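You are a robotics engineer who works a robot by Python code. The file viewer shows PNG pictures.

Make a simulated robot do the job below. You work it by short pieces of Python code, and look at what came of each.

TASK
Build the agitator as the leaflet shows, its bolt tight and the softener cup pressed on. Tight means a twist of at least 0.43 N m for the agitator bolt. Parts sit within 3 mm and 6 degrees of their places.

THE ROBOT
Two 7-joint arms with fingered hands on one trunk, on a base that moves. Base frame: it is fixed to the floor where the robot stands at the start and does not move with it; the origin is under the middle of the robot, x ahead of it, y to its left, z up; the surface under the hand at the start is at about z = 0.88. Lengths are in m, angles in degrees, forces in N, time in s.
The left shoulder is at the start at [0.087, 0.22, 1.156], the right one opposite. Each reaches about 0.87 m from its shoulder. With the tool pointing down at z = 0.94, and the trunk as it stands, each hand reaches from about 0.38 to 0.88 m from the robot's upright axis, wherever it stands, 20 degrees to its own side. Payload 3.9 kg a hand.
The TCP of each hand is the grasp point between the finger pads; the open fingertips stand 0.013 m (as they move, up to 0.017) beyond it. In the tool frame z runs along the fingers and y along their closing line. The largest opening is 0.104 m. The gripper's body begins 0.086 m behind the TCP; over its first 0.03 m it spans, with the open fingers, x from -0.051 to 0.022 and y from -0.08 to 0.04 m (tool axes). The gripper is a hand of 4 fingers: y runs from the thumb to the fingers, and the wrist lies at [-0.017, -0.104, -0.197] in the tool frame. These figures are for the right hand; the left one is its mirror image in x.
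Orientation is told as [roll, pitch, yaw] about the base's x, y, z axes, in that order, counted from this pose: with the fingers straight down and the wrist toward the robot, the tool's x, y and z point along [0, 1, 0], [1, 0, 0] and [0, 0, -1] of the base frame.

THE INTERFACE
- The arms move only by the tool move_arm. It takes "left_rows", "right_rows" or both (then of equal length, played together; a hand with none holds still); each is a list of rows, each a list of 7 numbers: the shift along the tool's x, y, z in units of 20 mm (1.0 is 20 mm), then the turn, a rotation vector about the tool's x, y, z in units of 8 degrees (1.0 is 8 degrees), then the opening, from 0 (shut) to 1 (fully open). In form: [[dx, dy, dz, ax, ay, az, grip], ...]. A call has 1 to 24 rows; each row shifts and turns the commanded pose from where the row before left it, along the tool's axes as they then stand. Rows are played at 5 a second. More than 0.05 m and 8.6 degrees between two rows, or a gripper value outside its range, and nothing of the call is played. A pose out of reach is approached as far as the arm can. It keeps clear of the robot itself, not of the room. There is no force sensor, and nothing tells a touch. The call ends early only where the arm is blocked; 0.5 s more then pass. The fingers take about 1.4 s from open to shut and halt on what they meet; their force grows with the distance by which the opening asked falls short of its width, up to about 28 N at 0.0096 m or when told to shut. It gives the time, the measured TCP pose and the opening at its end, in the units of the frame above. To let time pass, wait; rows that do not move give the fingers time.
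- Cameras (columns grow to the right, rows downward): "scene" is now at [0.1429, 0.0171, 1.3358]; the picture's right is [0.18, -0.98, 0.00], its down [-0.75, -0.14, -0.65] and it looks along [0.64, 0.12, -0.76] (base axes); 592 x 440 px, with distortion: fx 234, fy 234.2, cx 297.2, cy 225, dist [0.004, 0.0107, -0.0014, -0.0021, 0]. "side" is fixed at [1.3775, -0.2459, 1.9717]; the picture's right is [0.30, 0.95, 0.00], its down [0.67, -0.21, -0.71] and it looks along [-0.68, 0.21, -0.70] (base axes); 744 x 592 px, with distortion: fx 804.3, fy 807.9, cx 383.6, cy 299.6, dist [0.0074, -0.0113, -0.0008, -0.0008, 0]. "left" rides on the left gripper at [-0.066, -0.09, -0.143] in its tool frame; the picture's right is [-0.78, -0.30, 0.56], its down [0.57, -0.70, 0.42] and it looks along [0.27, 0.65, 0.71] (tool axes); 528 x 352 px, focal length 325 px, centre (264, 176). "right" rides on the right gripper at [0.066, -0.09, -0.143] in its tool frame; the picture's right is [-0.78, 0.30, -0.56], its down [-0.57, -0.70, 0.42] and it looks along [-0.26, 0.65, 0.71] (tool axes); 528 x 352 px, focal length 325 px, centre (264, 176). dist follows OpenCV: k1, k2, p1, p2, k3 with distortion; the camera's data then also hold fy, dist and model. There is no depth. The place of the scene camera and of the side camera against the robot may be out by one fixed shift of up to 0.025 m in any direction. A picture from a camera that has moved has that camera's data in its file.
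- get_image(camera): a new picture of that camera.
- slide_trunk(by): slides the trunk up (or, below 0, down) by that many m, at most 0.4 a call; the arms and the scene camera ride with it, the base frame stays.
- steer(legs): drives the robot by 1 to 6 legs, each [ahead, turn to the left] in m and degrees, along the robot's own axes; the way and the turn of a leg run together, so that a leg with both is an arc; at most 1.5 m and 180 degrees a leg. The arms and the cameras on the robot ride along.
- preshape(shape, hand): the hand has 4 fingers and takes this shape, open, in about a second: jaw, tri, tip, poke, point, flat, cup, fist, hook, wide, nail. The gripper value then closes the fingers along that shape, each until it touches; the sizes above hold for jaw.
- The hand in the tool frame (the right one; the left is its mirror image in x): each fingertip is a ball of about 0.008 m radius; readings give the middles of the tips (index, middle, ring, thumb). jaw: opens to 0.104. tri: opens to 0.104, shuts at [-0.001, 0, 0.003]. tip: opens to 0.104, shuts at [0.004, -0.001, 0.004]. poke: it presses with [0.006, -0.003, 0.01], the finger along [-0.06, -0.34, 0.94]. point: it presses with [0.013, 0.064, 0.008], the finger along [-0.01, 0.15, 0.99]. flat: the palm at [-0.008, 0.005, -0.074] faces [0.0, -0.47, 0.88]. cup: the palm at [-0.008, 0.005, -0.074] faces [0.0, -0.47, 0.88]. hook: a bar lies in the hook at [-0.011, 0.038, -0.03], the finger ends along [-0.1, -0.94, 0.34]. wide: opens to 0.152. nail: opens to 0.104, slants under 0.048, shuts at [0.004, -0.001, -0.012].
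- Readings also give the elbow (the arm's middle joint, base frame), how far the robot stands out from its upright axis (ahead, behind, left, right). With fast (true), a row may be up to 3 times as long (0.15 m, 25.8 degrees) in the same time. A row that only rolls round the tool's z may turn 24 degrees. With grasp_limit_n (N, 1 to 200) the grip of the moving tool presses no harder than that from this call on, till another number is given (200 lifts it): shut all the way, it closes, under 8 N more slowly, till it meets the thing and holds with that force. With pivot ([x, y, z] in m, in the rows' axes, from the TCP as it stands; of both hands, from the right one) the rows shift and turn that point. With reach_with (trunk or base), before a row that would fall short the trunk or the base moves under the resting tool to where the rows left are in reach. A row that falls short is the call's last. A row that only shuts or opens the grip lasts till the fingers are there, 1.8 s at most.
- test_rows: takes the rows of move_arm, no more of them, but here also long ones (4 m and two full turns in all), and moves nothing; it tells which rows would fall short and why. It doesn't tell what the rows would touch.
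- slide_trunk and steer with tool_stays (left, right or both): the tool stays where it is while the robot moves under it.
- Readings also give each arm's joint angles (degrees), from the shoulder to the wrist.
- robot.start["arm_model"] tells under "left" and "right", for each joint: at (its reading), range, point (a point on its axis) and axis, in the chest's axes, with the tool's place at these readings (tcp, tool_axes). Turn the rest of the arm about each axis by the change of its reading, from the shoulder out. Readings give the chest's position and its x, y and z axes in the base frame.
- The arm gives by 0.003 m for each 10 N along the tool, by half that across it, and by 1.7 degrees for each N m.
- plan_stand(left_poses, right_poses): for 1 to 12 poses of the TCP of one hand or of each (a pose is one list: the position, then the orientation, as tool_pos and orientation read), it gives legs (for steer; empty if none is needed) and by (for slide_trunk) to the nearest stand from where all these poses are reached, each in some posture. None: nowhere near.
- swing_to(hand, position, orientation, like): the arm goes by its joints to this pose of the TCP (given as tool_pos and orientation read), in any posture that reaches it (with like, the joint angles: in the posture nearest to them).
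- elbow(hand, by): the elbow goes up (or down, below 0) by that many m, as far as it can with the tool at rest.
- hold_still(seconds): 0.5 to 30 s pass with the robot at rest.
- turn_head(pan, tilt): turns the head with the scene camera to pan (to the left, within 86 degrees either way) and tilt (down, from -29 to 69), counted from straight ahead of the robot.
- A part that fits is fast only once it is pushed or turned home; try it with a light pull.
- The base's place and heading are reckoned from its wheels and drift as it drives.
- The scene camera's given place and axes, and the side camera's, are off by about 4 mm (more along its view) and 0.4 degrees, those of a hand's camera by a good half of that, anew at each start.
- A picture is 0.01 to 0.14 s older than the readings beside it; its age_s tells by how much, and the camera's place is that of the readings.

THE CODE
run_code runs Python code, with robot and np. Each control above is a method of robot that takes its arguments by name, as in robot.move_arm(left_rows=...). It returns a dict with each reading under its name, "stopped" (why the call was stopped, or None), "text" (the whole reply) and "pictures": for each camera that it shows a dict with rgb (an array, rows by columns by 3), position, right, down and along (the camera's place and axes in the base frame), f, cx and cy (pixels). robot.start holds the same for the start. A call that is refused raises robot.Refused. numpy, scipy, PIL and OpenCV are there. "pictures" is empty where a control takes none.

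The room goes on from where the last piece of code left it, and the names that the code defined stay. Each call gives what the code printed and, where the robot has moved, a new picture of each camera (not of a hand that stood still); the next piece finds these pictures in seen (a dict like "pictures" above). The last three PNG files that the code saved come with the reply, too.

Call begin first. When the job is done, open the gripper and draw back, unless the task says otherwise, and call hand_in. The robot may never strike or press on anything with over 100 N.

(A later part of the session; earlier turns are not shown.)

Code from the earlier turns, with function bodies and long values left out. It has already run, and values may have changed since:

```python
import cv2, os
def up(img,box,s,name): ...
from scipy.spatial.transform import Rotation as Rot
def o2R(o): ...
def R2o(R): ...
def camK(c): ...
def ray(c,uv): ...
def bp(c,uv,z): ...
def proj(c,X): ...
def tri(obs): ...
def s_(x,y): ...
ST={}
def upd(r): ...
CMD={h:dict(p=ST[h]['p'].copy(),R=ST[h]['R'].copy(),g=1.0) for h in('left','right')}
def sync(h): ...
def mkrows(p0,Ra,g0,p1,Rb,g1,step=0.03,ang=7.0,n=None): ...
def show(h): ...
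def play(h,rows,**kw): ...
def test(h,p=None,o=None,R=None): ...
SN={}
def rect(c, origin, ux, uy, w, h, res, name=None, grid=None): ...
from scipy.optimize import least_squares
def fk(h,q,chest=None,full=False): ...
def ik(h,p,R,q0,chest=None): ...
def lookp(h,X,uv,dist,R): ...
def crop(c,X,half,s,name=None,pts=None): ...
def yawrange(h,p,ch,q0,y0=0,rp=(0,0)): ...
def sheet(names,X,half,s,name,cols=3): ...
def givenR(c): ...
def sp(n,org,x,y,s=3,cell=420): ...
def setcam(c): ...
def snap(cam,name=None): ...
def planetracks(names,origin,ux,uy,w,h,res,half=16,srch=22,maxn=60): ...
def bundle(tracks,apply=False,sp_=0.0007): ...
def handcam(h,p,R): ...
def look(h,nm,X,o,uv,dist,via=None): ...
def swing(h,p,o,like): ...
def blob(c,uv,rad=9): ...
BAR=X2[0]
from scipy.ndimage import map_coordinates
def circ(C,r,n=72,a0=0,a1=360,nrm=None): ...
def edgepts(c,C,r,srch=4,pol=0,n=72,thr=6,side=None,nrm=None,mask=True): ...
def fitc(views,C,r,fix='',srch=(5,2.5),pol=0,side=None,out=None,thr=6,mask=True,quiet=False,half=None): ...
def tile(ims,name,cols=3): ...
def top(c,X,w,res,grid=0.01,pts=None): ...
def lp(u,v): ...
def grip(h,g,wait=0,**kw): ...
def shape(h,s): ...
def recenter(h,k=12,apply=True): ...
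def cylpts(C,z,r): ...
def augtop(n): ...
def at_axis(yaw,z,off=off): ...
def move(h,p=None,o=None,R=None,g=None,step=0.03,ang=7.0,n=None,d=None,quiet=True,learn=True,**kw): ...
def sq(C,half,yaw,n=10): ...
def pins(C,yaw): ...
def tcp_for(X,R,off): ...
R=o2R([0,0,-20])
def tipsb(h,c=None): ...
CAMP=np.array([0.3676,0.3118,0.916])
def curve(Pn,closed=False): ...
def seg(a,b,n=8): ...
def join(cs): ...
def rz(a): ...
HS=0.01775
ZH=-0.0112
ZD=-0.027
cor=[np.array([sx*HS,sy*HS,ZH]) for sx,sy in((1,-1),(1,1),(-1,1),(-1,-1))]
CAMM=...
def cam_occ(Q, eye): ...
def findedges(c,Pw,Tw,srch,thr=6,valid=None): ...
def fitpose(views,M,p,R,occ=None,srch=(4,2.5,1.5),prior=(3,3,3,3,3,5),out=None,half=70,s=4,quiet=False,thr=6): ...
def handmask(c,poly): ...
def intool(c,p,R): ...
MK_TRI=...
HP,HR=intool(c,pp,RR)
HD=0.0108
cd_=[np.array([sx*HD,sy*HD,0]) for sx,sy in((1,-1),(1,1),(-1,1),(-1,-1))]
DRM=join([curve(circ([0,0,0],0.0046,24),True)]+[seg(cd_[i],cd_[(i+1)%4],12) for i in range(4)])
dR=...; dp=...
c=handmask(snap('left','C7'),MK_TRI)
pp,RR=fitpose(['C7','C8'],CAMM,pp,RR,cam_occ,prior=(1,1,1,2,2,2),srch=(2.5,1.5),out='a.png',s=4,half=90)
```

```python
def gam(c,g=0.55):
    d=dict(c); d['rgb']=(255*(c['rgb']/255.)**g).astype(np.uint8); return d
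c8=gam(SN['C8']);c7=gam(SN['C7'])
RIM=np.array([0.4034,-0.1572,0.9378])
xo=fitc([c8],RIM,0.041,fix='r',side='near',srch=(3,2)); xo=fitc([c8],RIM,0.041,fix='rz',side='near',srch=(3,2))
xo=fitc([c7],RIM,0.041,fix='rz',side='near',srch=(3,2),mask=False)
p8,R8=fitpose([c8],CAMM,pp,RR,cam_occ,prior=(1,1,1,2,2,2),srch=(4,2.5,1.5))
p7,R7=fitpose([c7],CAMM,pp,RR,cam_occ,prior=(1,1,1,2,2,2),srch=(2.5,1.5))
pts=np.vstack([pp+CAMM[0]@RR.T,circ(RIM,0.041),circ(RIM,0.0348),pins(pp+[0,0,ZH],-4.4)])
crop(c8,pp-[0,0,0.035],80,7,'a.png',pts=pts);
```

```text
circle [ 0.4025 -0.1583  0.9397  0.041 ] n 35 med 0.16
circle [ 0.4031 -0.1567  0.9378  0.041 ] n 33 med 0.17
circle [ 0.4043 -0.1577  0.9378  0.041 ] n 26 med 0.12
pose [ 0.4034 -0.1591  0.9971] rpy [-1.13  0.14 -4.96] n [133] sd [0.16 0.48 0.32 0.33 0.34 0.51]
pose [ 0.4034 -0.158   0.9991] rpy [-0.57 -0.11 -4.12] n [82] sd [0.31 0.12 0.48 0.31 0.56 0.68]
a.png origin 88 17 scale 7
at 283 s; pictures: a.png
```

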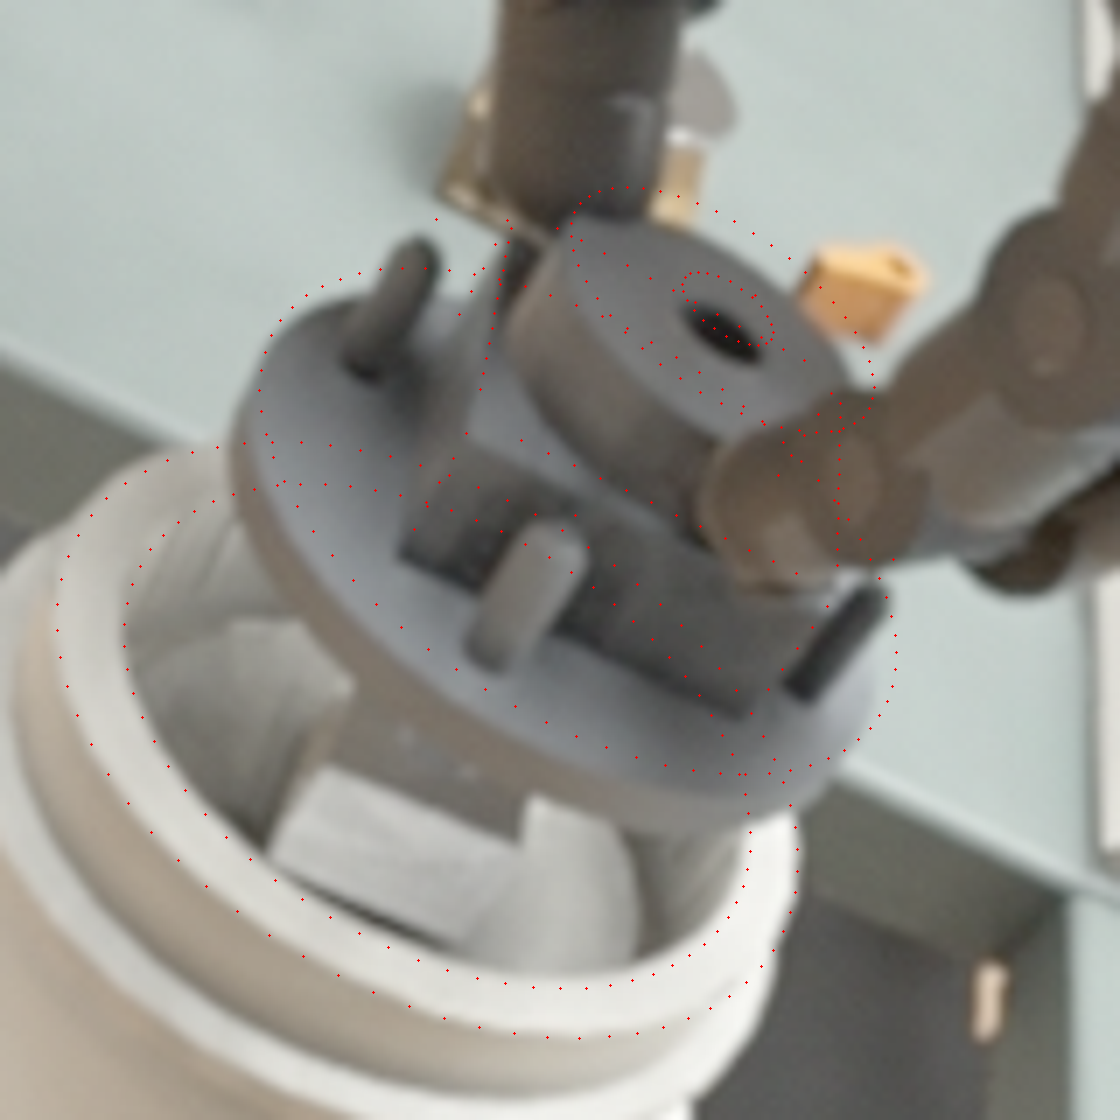

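```python
def jfit(views,objs,vprior=0.7,srch=(4,2.5,1.5),out=None,half=80,s=4,thr=5,quiet=False,ctr=None,g=0.6):
    # objs: dict(M,p,R,prior,occ(world pts, eye)->hidden, [hand]: pose given in tool frame of that hand's view)
    views=[gam(SN[v] if isinstance(v,str) else v,g) for v in views];no=len(objs);nv=len(views);x=np.zeros(6*no+3*nv)
    def pose(x,k): o=objs[k];return o['p']+x[6*k:6*k+3]*1e-3,Rot.from_rotvec(np.radians(x[6*k+3:6*k+6])).as_matrix()@o['R']
    def cam(x,j): return dict(views[j],position=np.array(views[j]['position'])+x[6*no+3*j:6*no+3*j+3]*1e-3)
    for sr in srch:
        D_=[]
        for j in range(nv):
            c=cam(x,j);eye=np.array(c['position'])
            for k,o in enumerate(objs):
                pp,RR=pose(x,k);Mv=o['M'](RR.T@(eye-pp)) if callable(o['M']) else o['M'];Pw=pp+Mv[0]@RR.T;val=np.ones(len(Pw),bool)
                for k2,o2 in enumerate(objs):
                    if o2.get('solid') is not None:
                        p2,R2=pose(x,k2);v=eye-Pw;v/=np.linalg.norm(v,axis=1)[:,None]
                        S_=Pw[:,None]+np.linspace(0.001,0.09,90)[None,:,None]*v[:,None]
                        val&=~o2['solid']((S_-p2)@R2).any(1)
                idx,E,N=findedges(c,Pw,Mv[1]@RR.T,sr,thr=thr,valid=val)
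                if len(idx): D_.append((j,k,Mv[0][idx],E,N))
        pr=np.r_[np.concatenate([o['prior'] for o in objs]),np.full(3*nv,vprior)]
        def f(x):
            o=[];cs=[cam(x,j) for j in range(nv)];ps=[pose(x,k) for k in range(no)]
            for j,k,Q,E,N in D_:
                e=((np.atleast_2d(proj(cs[j],ps[k][0]+Q@ps[k][1].T))-E)*N).sum(1)/0.4
                o.append(np.sign(e)*np.sqrt(np.log1p(e*e))*0.6)
            return np.r_[np.concatenate(o),x/pr]
        so=least_squares(f,x);x=so.x
    res=[pose(x,k) for k in range(no)]
    if not quiet:
        for k,(pp,RR) in enumerate(res): print(objs[k].get('name',k),pp,'rpy',Rot.from_matrix(RR).as_euler('xyz',degrees=True).round(1),'n',[len(d[2]) for d in D_ if d[1]==k])
        print('view shifts',x[6*no:].reshape(-1,3).round(1).tolist())
    if out:
        tile([crop(cam(x,j),res[0][0] if ctr is None else ctr,half,s,pts=np.vstack([res[k][0]+Q@res[k][1].T for jj,k,Q,E,N in D_ if jj==j])) for j in range(nv)],out)
    jfit.shift=x[6*no:].reshape(-1,3)*1e-3; jfit.cams=[cam(x,j) for j in range(nv)]
    return res
def cam_solid(S):
    r=np.hypot(S[...,0],S[...,1]);z=S[...,2]
    return ((r<0.0152)&(z<-0.0002)&(z>ZH))|((np.abs(S[...,:2]).max(-1)<HS-0.0002)&(z<ZH-0.0002)&(z>ZD))|((r<0.0332)&(z<ZD-0.0002)&(z>ZD-0.0052))
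def rim_solid(S):
    r=np.hypot(S[...,0],S[...,1]);z=S[...,2]
    return (r>0.035)&(r<0.0408)&(z<-0.0002)
RIMM=join([curve(circ([0,0,0],0.0347,72),True),curve(circ([0,0,0],0.0411,72),True)])
def O(name,M,p,R,prior,solid=None): return dict(name=name,M=M,p=np.array(p,float),R=R,prior=np.array(prior,float),solid=solid)
# auger rim relative to the drive from the earlier free views
res=jfit(['A1','A2','A3'],[O('rim',RIMM,RIM,np.eye(3),[1,1,2,.1,.1,.1],rim_solid),O('drive',DRM,dp,dR,[.05,.05,.05,.1,.1,.1])],vprior=1.2,out='b.png')
RIM=res[0][0]
def place_tcp(h,HP,HR,p,R):
    Rt=R@HR.T; return np.array(p)-Rt@HP,Rt
Rm=Rot.from_euler('xyz',[-0.8,-0.3,-4.5],degrees=True).as_matrix(); HP,HR=intool(SN['C7'],np.array([0.4036,-0.158,0.9985]),Rm)
p,R=place_tcp('left',HP,HR,[dp[0],dp[1],0.9378+0.0325+0.004],dR);print(p,R2o(R))
move('left',p,R=R,step=0.006,quiet=False);robot.hold_still(seconds=0.5)
c=handmask(snap('left','C9'),MK_TRI);snap('right','C10')
res=jfit(['C9','C10'],[O('cam',CAMM,c['ep']+c['mR']@HP,c['mR']@HR,[1.5,1.5,1.5,2,2,2],cam_solid),O('rim',RIMM,RIM,np.eye(3),[.1,.1,.1,.1,.1,.1],rim_solid)],out='a.png',ctr=RIM+[0,0,0.015],half=90)
```

```text
rim [ 0.4034 -0.1579  0.9388] rpy [-0. -0. -0.] n [126, 143, 118]
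drive [ 0.4034 -0.1572  0.9345] rpy [ 0.  -0.  -7.5] n [48, 72, 53]
view shifts [[2.1, -0.2, 1.1], [1.8, -0.1, 1.6], [-0.6, -0.1, 2.1]]
[ 0.4027 -0.156   0.9744] [  0.454    0.8802 -49.5337]
left p [ 0.4038 -0.1557  0.9724] o [  0.5   1.1 -49.7] gap 0.0237 q [46.9, 13.5, -56.2, 101.3, 31.9, -76.2, 28.0] elb [0.2062, 0.2325, 1.0683] t 284.6
   err mm [ 1.1  0.3 -2. ] deg [ 0.2  0.1 -0.2]
cam [ 0.4047 -0.1569  0.9721] rpy [ 0.9  0.4 -8. ] n [86, 132]
rim [ 0.4034 -0.1578  0.9388] rpy [ 0.  0. -0.] n [76, 82]
view shifts [[0.3, 0.0, -0.6], [0.4, -0.5, 0.0]]
at 285 s; pictures: scene, left, side, b.png, a.png
```

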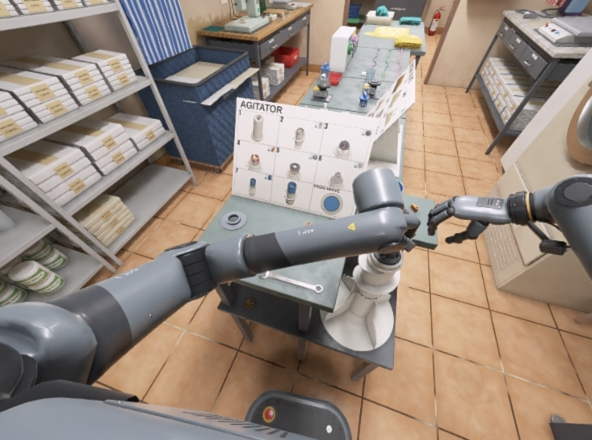

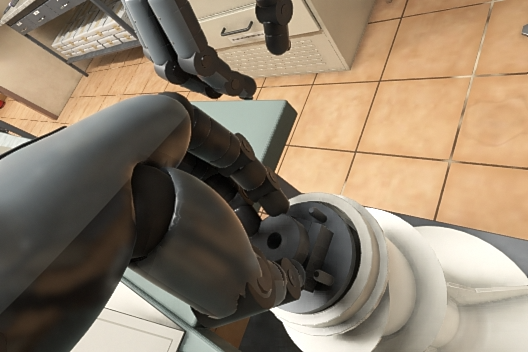

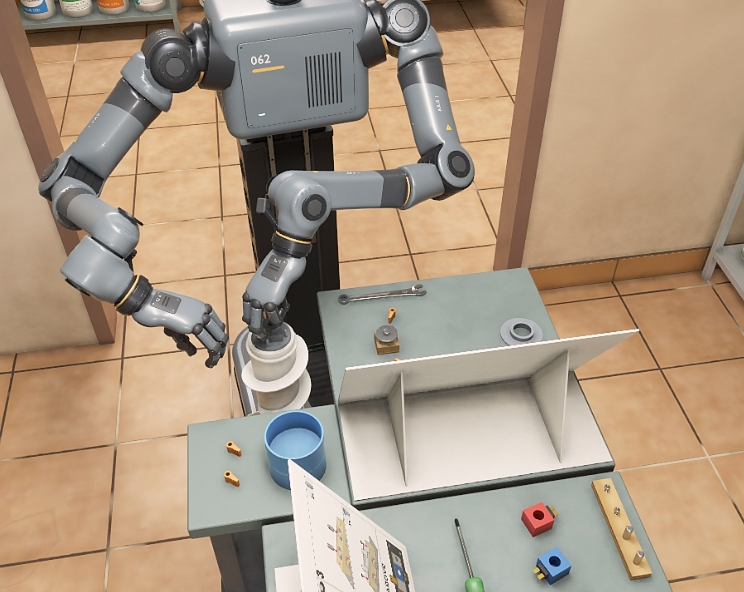

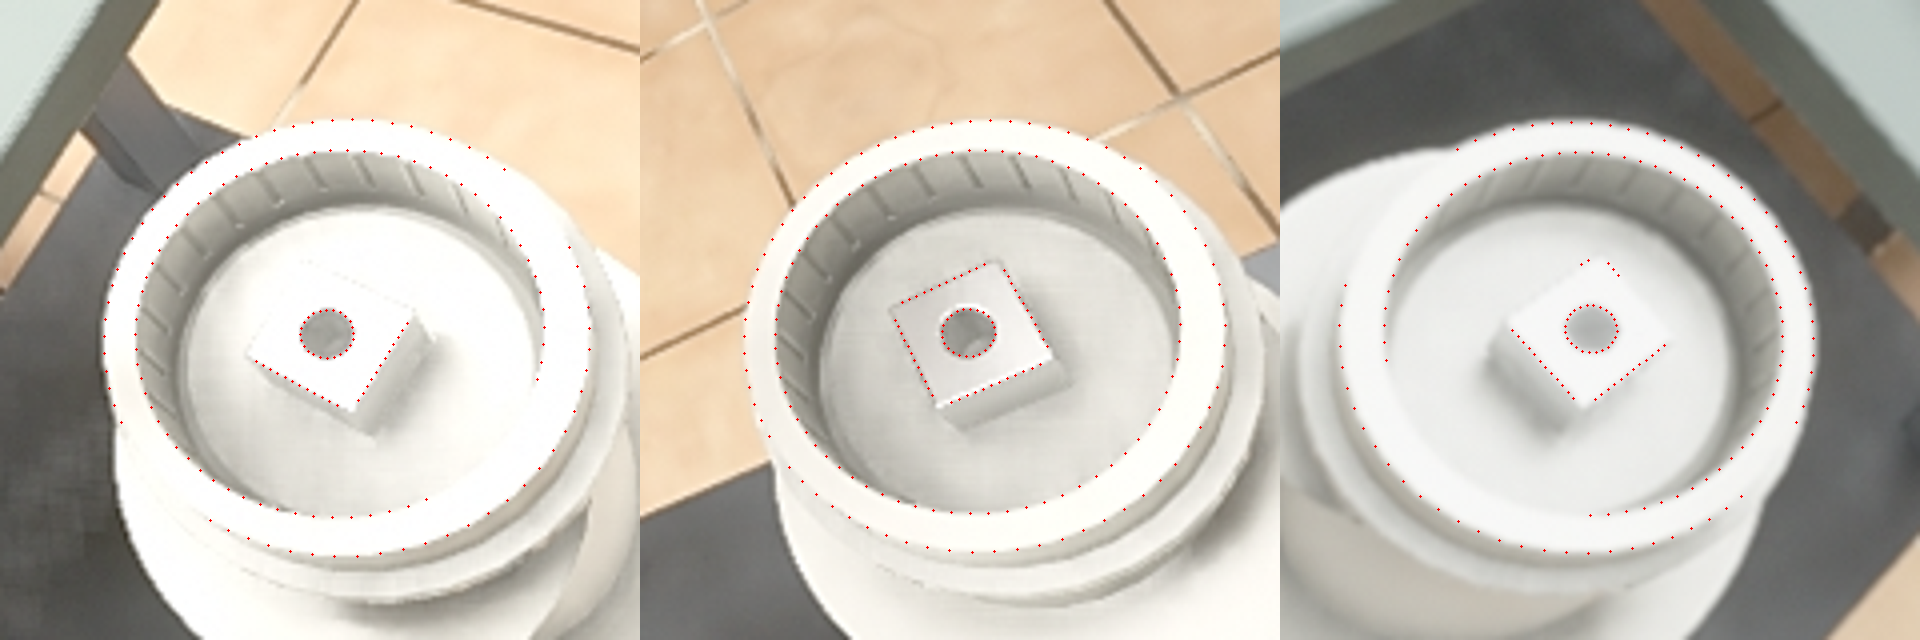

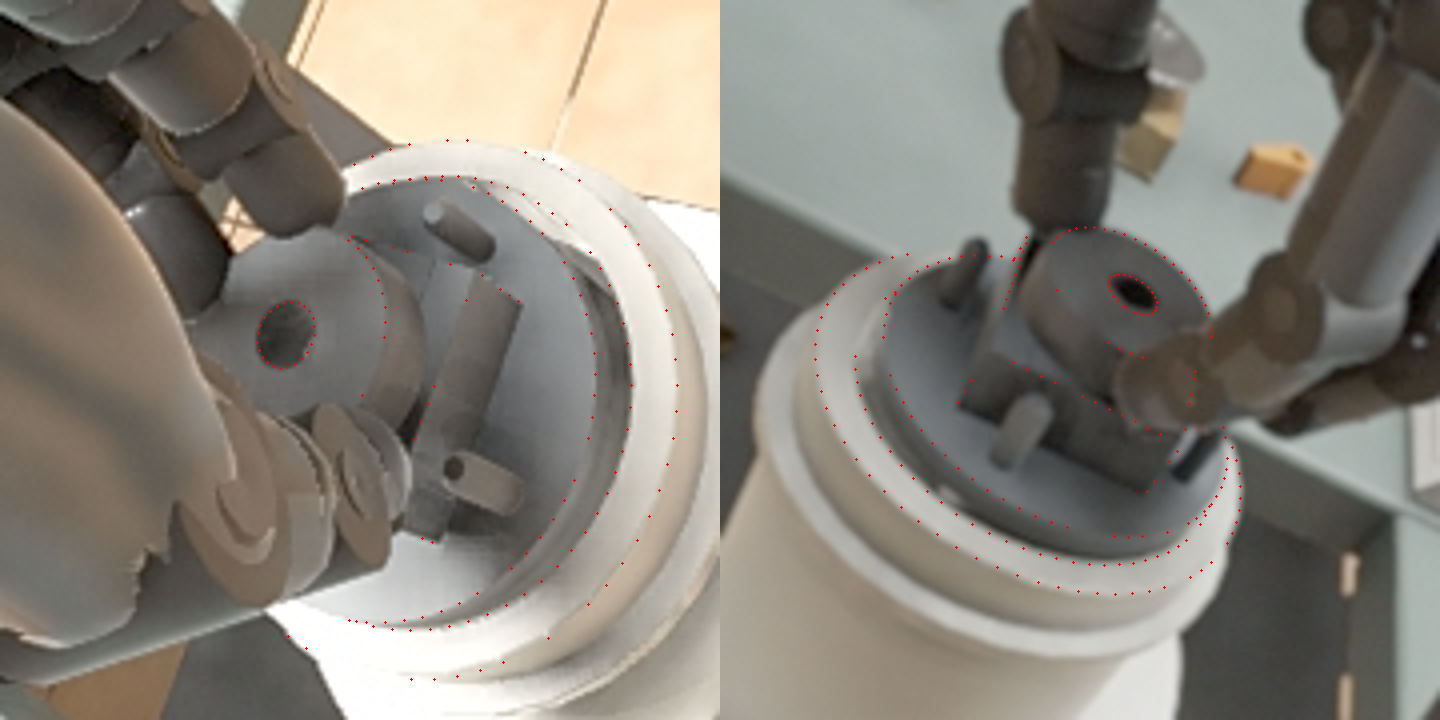

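```python
def meas_cam(guess,out='a.png'):
    robot.hold_still(seconds=0.5)
    c=handmask(snap('left','C9'),MK_TRI);snap('right','C10')
    res=jfit(['C9','C10'],[O('cam',CAMM,guess[0],guess[1],[1.5,1.5,2.5,2,2,2],cam_solid),O('rim',RIMM,RIM,np.eye(3),[.3,.3,.1,.1,.1,.1],rim_solid)],out=out,ctr=RIM+[0,0,0.008],half=90)
    print('  bottom',res[0][0]+res[0][1]@[0,0,-0.0325],'tcp',CMD['left']['p'],ST['left']['p']); return res[0]
def objmove(h,cur,tgt,**kw):
    dR_=tgt[1]@cur[1].T;c=CMD[h]
    return move(h,np.array(tgt[0])+dR_@(c['p']-cur[0]),R=dR_@c['R'],learn=False,**kw)
cur=res[0];tgt=(np.array([dp[0],dp[1]-0.0001,0.9685]),dR)
objmove('left',cur,tgt,n=3); cur=meas_cam(tgt)
```

```text
cam [ 0.4029 -0.1581  0.9696] rpy [ 3.2 -1.3 -8. ] n [83, 134]
rim [ 0.4033 -0.1577  0.9388] rpy [ 0.  0. -0.] n [80, 92]
view shifts [[0.2, -0.1, 0.0], [0.3, -0.4, -0.4]]
  bottom [ 0.4038 -0.1564  0.9372] tcp [ 0.4018 -0.1563  0.97  ] [ 0.4015 -0.1568  0.9707]
at 287 s; pictures: scene, side, a.png
```

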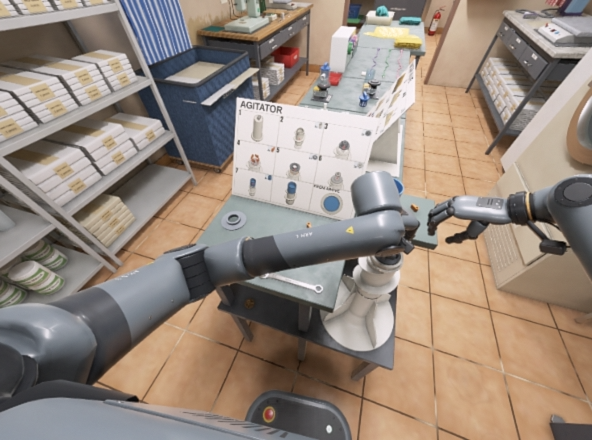

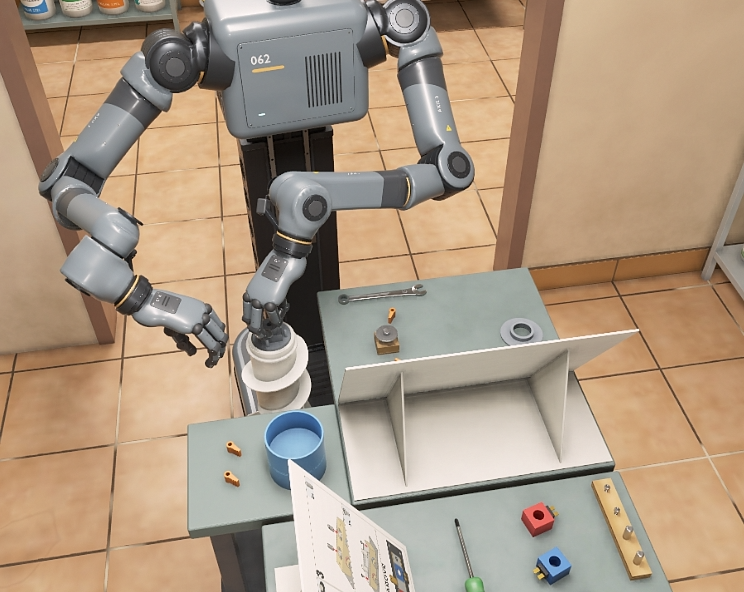

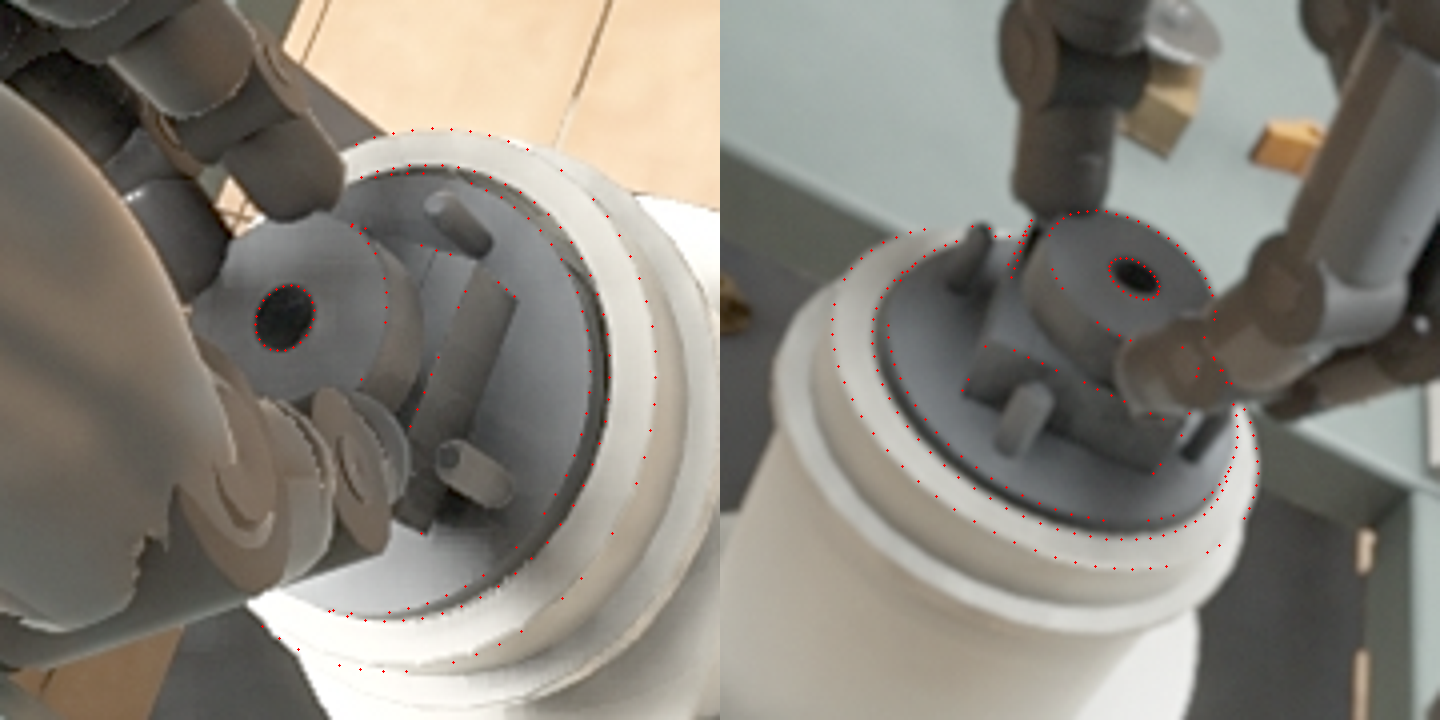

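```python
move('left',d=[0,0,0.003],n=2,learn=False); cur=meas_cam((cur[0]+[0,0,0.003],cur[1]))
tgt=(np.array([0.4034,-0.1575,0.9730]),dR)
objmove('left',cur,tgt,n=3); cur=meas_cam(tgt)
```

```text
cam [ 0.4032 -0.1578  0.9718] rpy [-0.2  0.7 -7.2] n [87, 135]
rim [ 0.4032 -0.1578  0.9388] rpy [ 0.  0. -0.] n [75, 90]
view shifts [[0.4, -0.1, -0.4], [0.3, -0.5, -0.0]]
  bottom [ 0.4029 -0.1579  0.9393] tcp [ 0.4018 -0.1563  0.973 ] [ 0.4012 -0.1564  0.9738]
cam [ 0.4028 -0.1576  0.9732] rpy [ 0.1  0.2 -6.9] n [83, 131]
rim [ 0.4033 -0.1577  0.9388] rpy [0. 0. 0.] n [76, 87]
view shifts [[-0.1, -0.3, -0.2], [0.5, -0.6, 0.0]]
  bottom [ 0.4027 -0.1575  0.9407] tcp [ 0.402  -0.156   0.9742] [ 0.4017 -0.1556  0.9756]
at 290 s; pictures: scene, left, side, a.png
```

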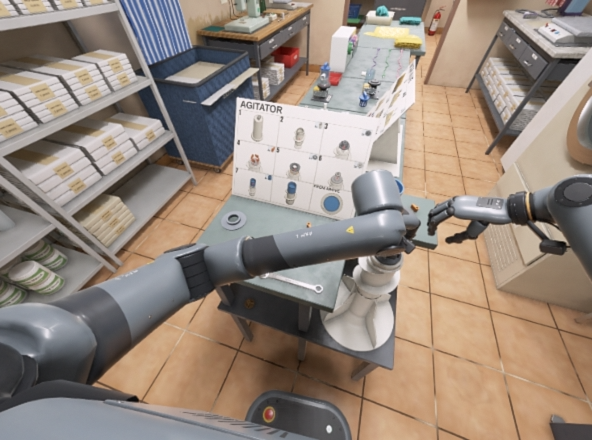

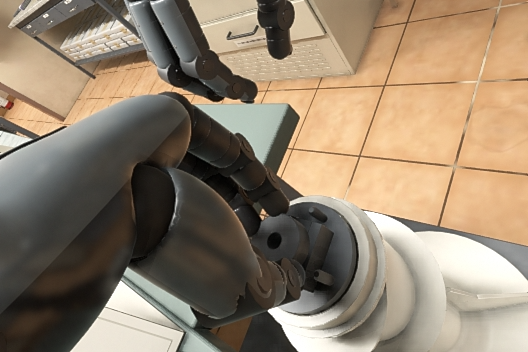

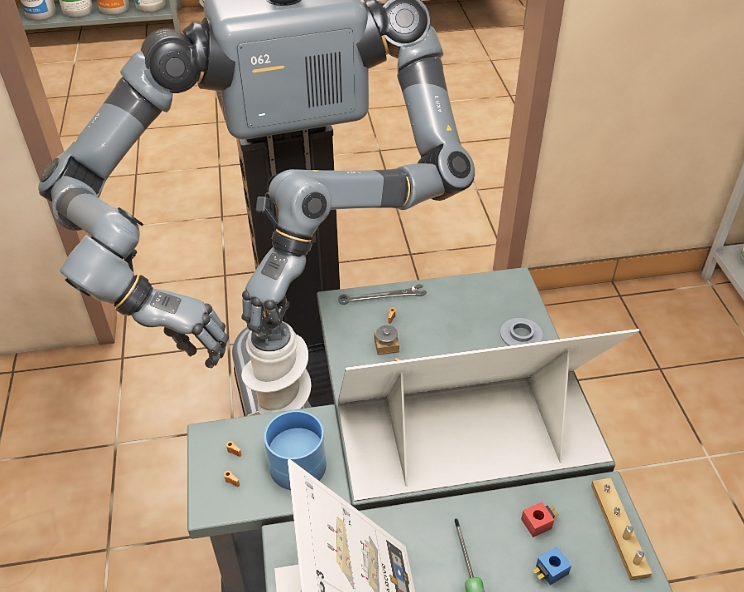

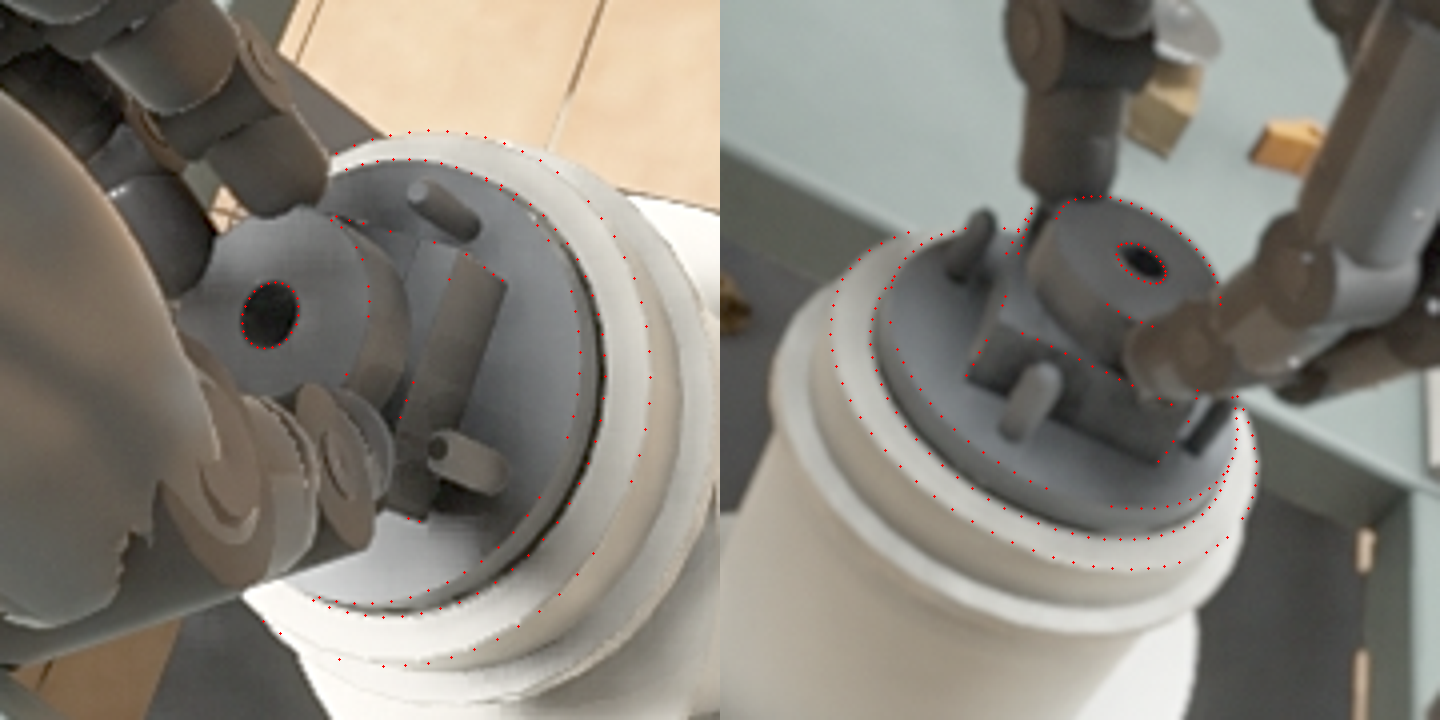

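```python
move('left',d=[0.0006,0,0],n=1,learn=False)
for i in range(4):
    move('left',d=[0,0,-0.0025],n=3,learn=False); e=cur[0]+[0,0,-0.0025]; cur=meas_cam((e,cur[1]))
    tl=np.degrees(np.arccos(cur[1][2,2]))
    if tl>2.0 or cur[0][2]-e[2]>0.0012: print('contact');break
```

```text
cam [ 0.4037 -0.1569  0.971 ] rpy [ 1.5 -1.3 -7.4] n [90, 135]
rim [ 0.4032 -0.1577  0.9388] rpy [ 0.  0. -0.] n [78, 89]
view shifts [[0.3, -0.3, -0.1], [0.3, -0.6, -0.3]]
  bottom [ 0.4045 -0.1561  0.9385] tcp [ 0.4026 -0.156   0.9717] [ 0.403  -0.1563  0.9725]
cam [ 0.4031 -0.1577  0.9694] rpy [ 3.9 -2.5 -7.4] n [84, 133]
rim [ 0.4035 -0.1574  0.9388] rpy [-0.  0. -0.] n [81, 89]
view shifts [[0.1, -1.3, 0.2], [-0.4, -0.8, -0.3]]
  bottom [ 0.4048 -0.1557  0.937 ] tcp [ 0.4026 -0.156   0.9692] [ 0.4029 -0.1569  0.9707]
contact
at 293 s; pictures: scene, left, side, a.png
```

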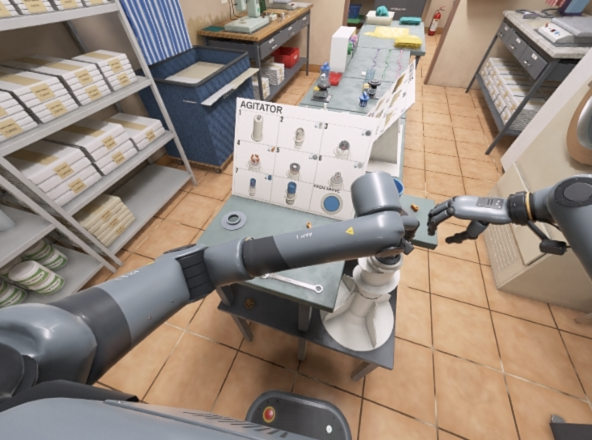

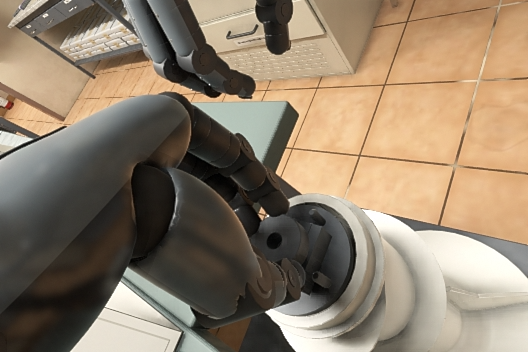

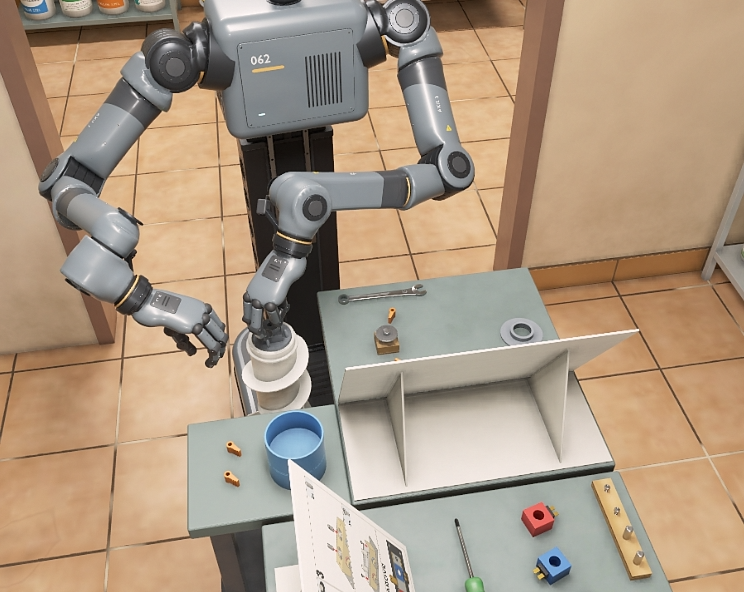

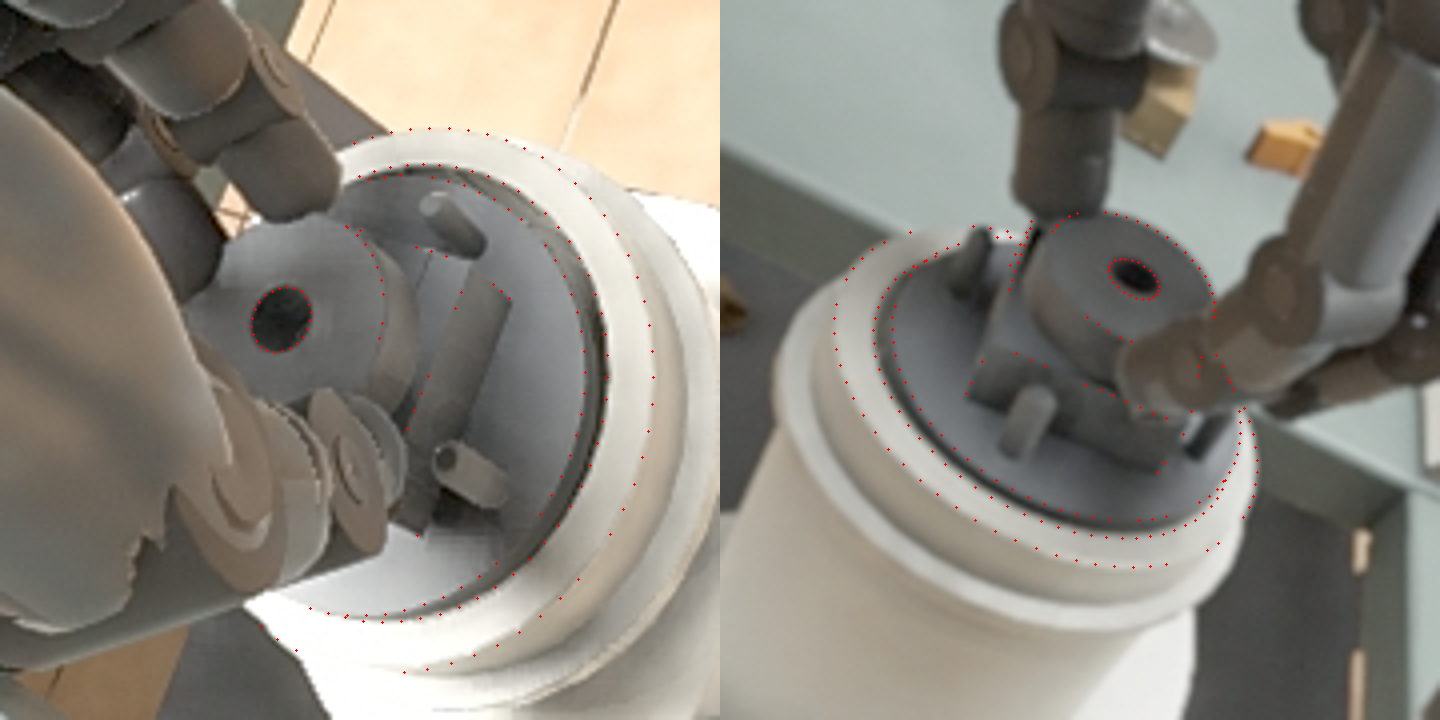

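```python
move('left',d=[0,0,0.0025],n=2,learn=False)
move('left',d=[-0.0008,-0.0012,0],n=2,learn=False); cur=meas_cam((np.array([0.403,-0.158,0.971]),dR))
for i in range(4):
    move('left',d=[0,0,-0.0025],n=3,learn=False); e=cur[0]+[0,0,-0.0025]; cur=meas_cam((e,cur[1]))
    tl=np.degrees(np.arccos(cur[1][2,2]))
    if tl>2.0 or cur[0][2]-e[2]>0.0012: print('contact');break
```

```text
cam [ 0.402  -0.1579  0.9702] rpy [ 0.6 -0.8 -7.2] n [83, 133]
rim [ 0.4034 -0.1578  0.9388] rpy [ 0.  0. -0.] n [81, 93]
view shifts [[-0.2, -0.1, -0.0], [0.5, -0.3, -0.3]]
  bottom [ 0.4025 -0.1577  0.9377] tcp [ 0.4018 -0.1572  0.9717] [ 0.3997 -0.1558  0.9718]
cam [ 0.4027 -0.1578  0.9674] rpy [ 0.2 -0.8 -8.5] n [83, 124]
rim [ 0.4033 -0.1577  0.9388] rpy [-0.  0. -0.] n [80, 103]
view shifts [[-0.1, -0.3, -0.5], [0.3, -0.4, 0.0]]
  bottom [ 0.4031 -0.1578  0.9349] tcp [ 0.4018 -0.1572  0.9692] [ 0.4011 -0.1567  0.9677]
cam [ 0.4028 -0.1583  0.9661] rpy [-0.3 -0.7 -9. ] n [84, 141]
rim [ 0.4033 -0.1578  0.9388] rpy [-0.  0.  0.] n [78, 106]
view shifts [[-0.0, -0.2, -0.5], [0.4, 0.0, -0.4]]
  bottom [ 0.4031 -0.1585  0.9336] tcp [ 0.4018 -0.1572  0.9667] [ 0.4018 -0.1572  0.9681]
cam [ 0.4029 -0.1577  0.9638] rpy [ -2.7  -0.6 -10.9] n [86, 126]
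rim [ 0.4034 -0.1577  0.9388] rpy [ 0.  0. -0.] n [80, 104]
view shifts [[-0.1, -0.1, -0.2], [0.2, -0.8, 0.5]]
  bottom [ 0.4029 -0.1592  0.9313] tcp [ 0.4018 -0.1572  0.9642] [ 0.4018 -0.1564  0.9648]
contact
at 298 s; pictures: scene, left, side, a.png
```

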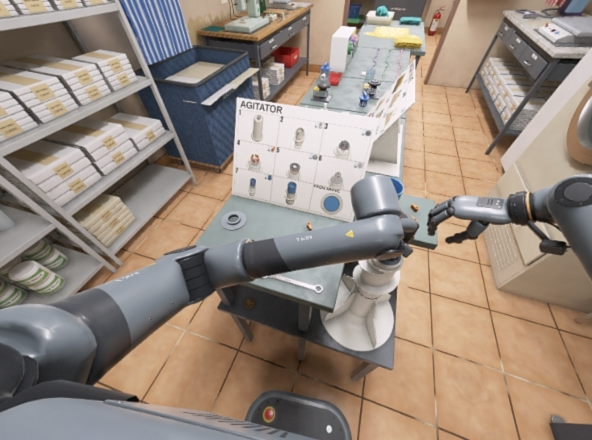

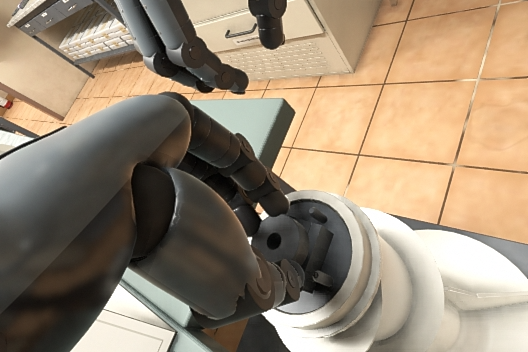

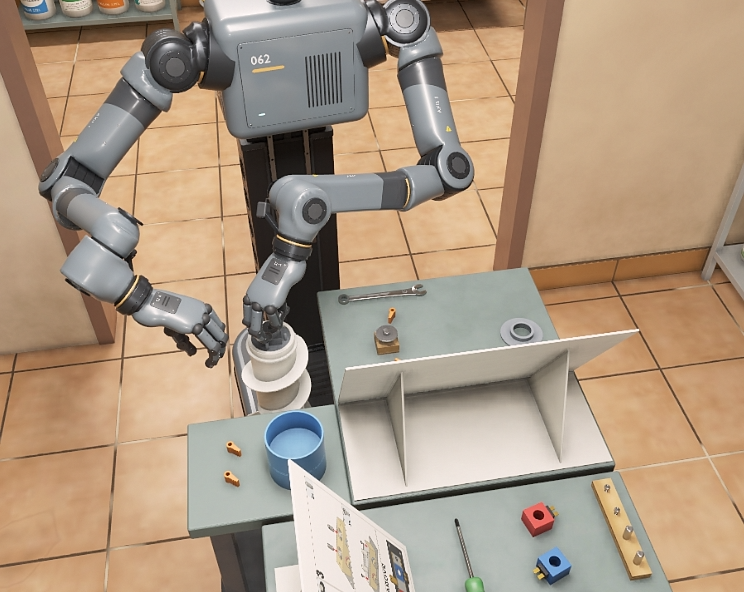

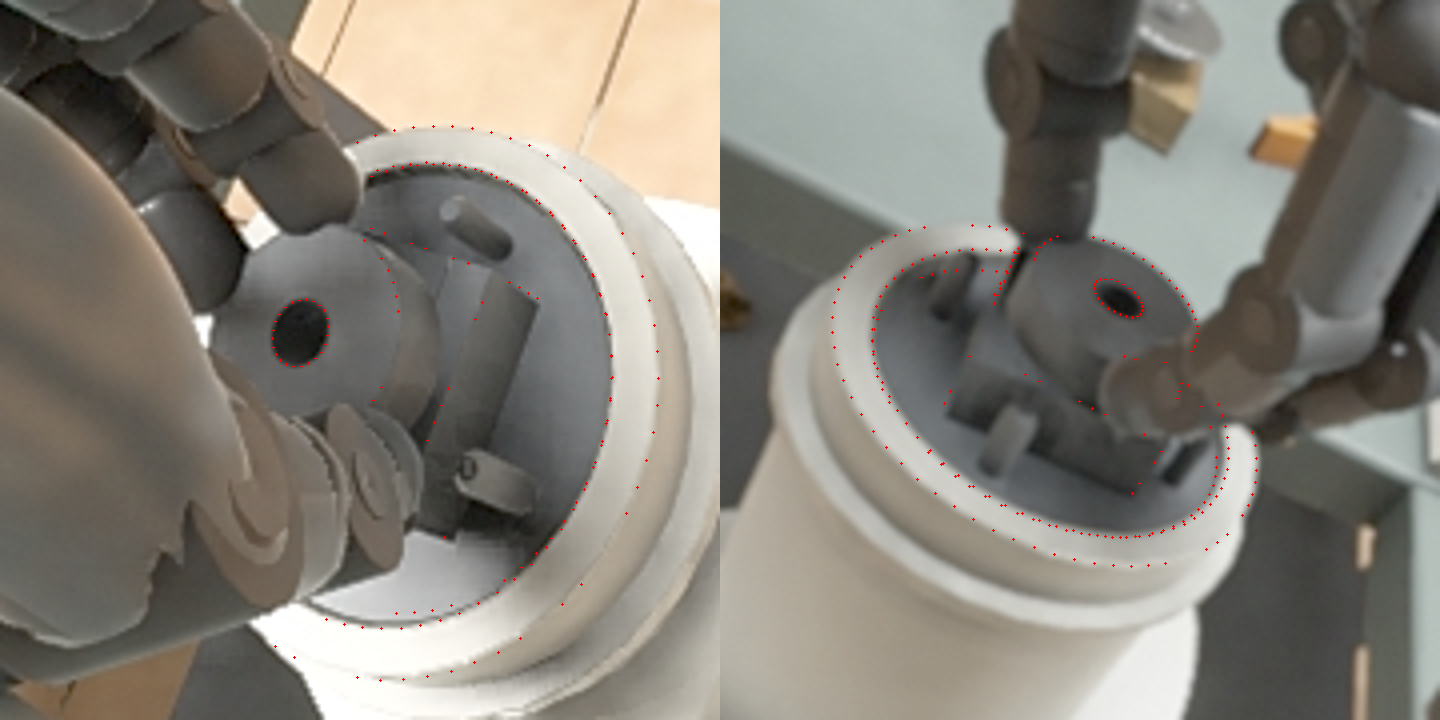

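```python
CAMM2=join([curve(circ([0,0,0],0.0046,24),True),curve(circ([0,0,0],0.0154,48),True)]+[seg(cor[i],cor[(i+1)%4],12) for i in range(4)]+[seg(c_,c_+[0,0,ZD-ZH],5) for c_ in cor]+[seg(cor[i]+[0,0,ZD-ZH],cor[(i+1)%4]+[0,0,ZD-ZH],12) for i in range(4)])
CAMM=CAMM2
print(blob(SN['C7'],(274,240),11))
for i in range(6):
    move('left',d=[0.0001,0.0001,-0.0025],n=3,learn=False); e=cur[0]+[0,0,-0.0025]; cur=meas_cam((e,dR)); print('  hole px',np.round(blob(SN['C9'],(274,240),11),1),ST['left']['gap'])
    if cur[0][2]-e[2]>0.0015: print('contact');break
```

```text
(np.float64(273.7331742900399), np.float64(240.36725237417994))
cam [ 0.4027 -0.1584  0.9604] rpy [ 1.3 -1.1 -7.6] n [60, 118]
rim [ 0.4034 -0.1576  0.9388] rpy [-0. -0. -0.] n [75, 95]
view shifts [[-0.4, -0.3, 0.1], [0.3, -0.8, 0.3]]
  bottom [ 0.4034 -0.1578  0.9279] tcp [ 0.4019 -0.1571  0.9617] [ 0.4027 -0.1565  0.9622]
  hole px [272.9 240.3] 0.0243
cam [ 0.4027 -0.1587  0.9585] rpy [ 2.3 -0.5 -6.9] n [63, 114]
rim [ 0.4033 -0.1577  0.9388] rpy [-0. -0. -0.] n [74, 104]
view shifts [[0.0, -0.1, 0.1], [0.2, -0.9, 0.4]]
  bottom [ 0.4031 -0.1574  0.926 ] tcp [ 0.402  -0.157   0.9592] [ 0.4012 -0.158   0.9606]
  hole px [273.2 240.6] 0.0233
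cam [ 0.4029 -0.158   0.9562] rpy [ 0.4 -0.6 -7.2] n [64, 108]
rim [ 0.4033 -0.1576  0.9388] rpy [ 0. -0. -0.] n [75, 102]
view shifts [[0.1, -0.3, 0.7], [0.2, -1.0, 0.2]]
  bottom [ 0.4032 -0.1578  0.9237] tcp [ 0.4021 -0.1569  0.9567] [ 0.4023 -0.1565  0.9569]
  hole px [272.9 241. ] 0.0239
cam [ 0.4029 -0.1579  0.9539] rpy [-0.  -0.8 -7.4] n [66, 100]
rim [ 0.4034 -0.1576  0.9388] rpy [-0. -0.  0.] n [78, 111]
view shifts [[-0.2, -0.5, 0.8], [0.2, -0.8, 0.4]]
  bottom [ 0.4033 -0.1579  0.9214] tcp [ 0.4022 -0.1568  0.9542] [ 0.403  -0.1564  0.9554]
  hole px [273.8 241. ] 0.0239
cam [ 0.4029 -0.1579  0.9527] rpy [-0.1 -1.  -7.6] n [65, 108]
rim [ 0.4034 -0.1576  0.9388] rpy [-0.  0. -0.] n [75, 113]
view shifts [[-0.1, -0.5, 0.6], [0.2, -0.9, 0.5]]
  bottom [ 0.4034 -0.158   0.9202] tcp [ 0.4023 -0.1567  0.9517] [ 0.4008 -0.1571  0.9546]
  hole px [273.8 241. ] 0.0239
cam [ 0.4032 -0.1581  0.9504] rpy [-0.4  0.2 -7.9] n [63, 94]
rim [ 0.4033 -0.1576  0.9388] rpy [-0. -0. -0.] n [70, 117]
view shifts [[-0.1, -0.3, 0.3], [0.3, -0.9, 0.8]]
  bottom [ 0.403  -0.1583  0.9179] tcp [ 0.4024 -0.1566  0.9492] [ 0.4024 -0.1569  0.9534]
  hole px [272.5 240.8] 0.0242
at 307 s; pictures: scene, left, side, a.png
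```

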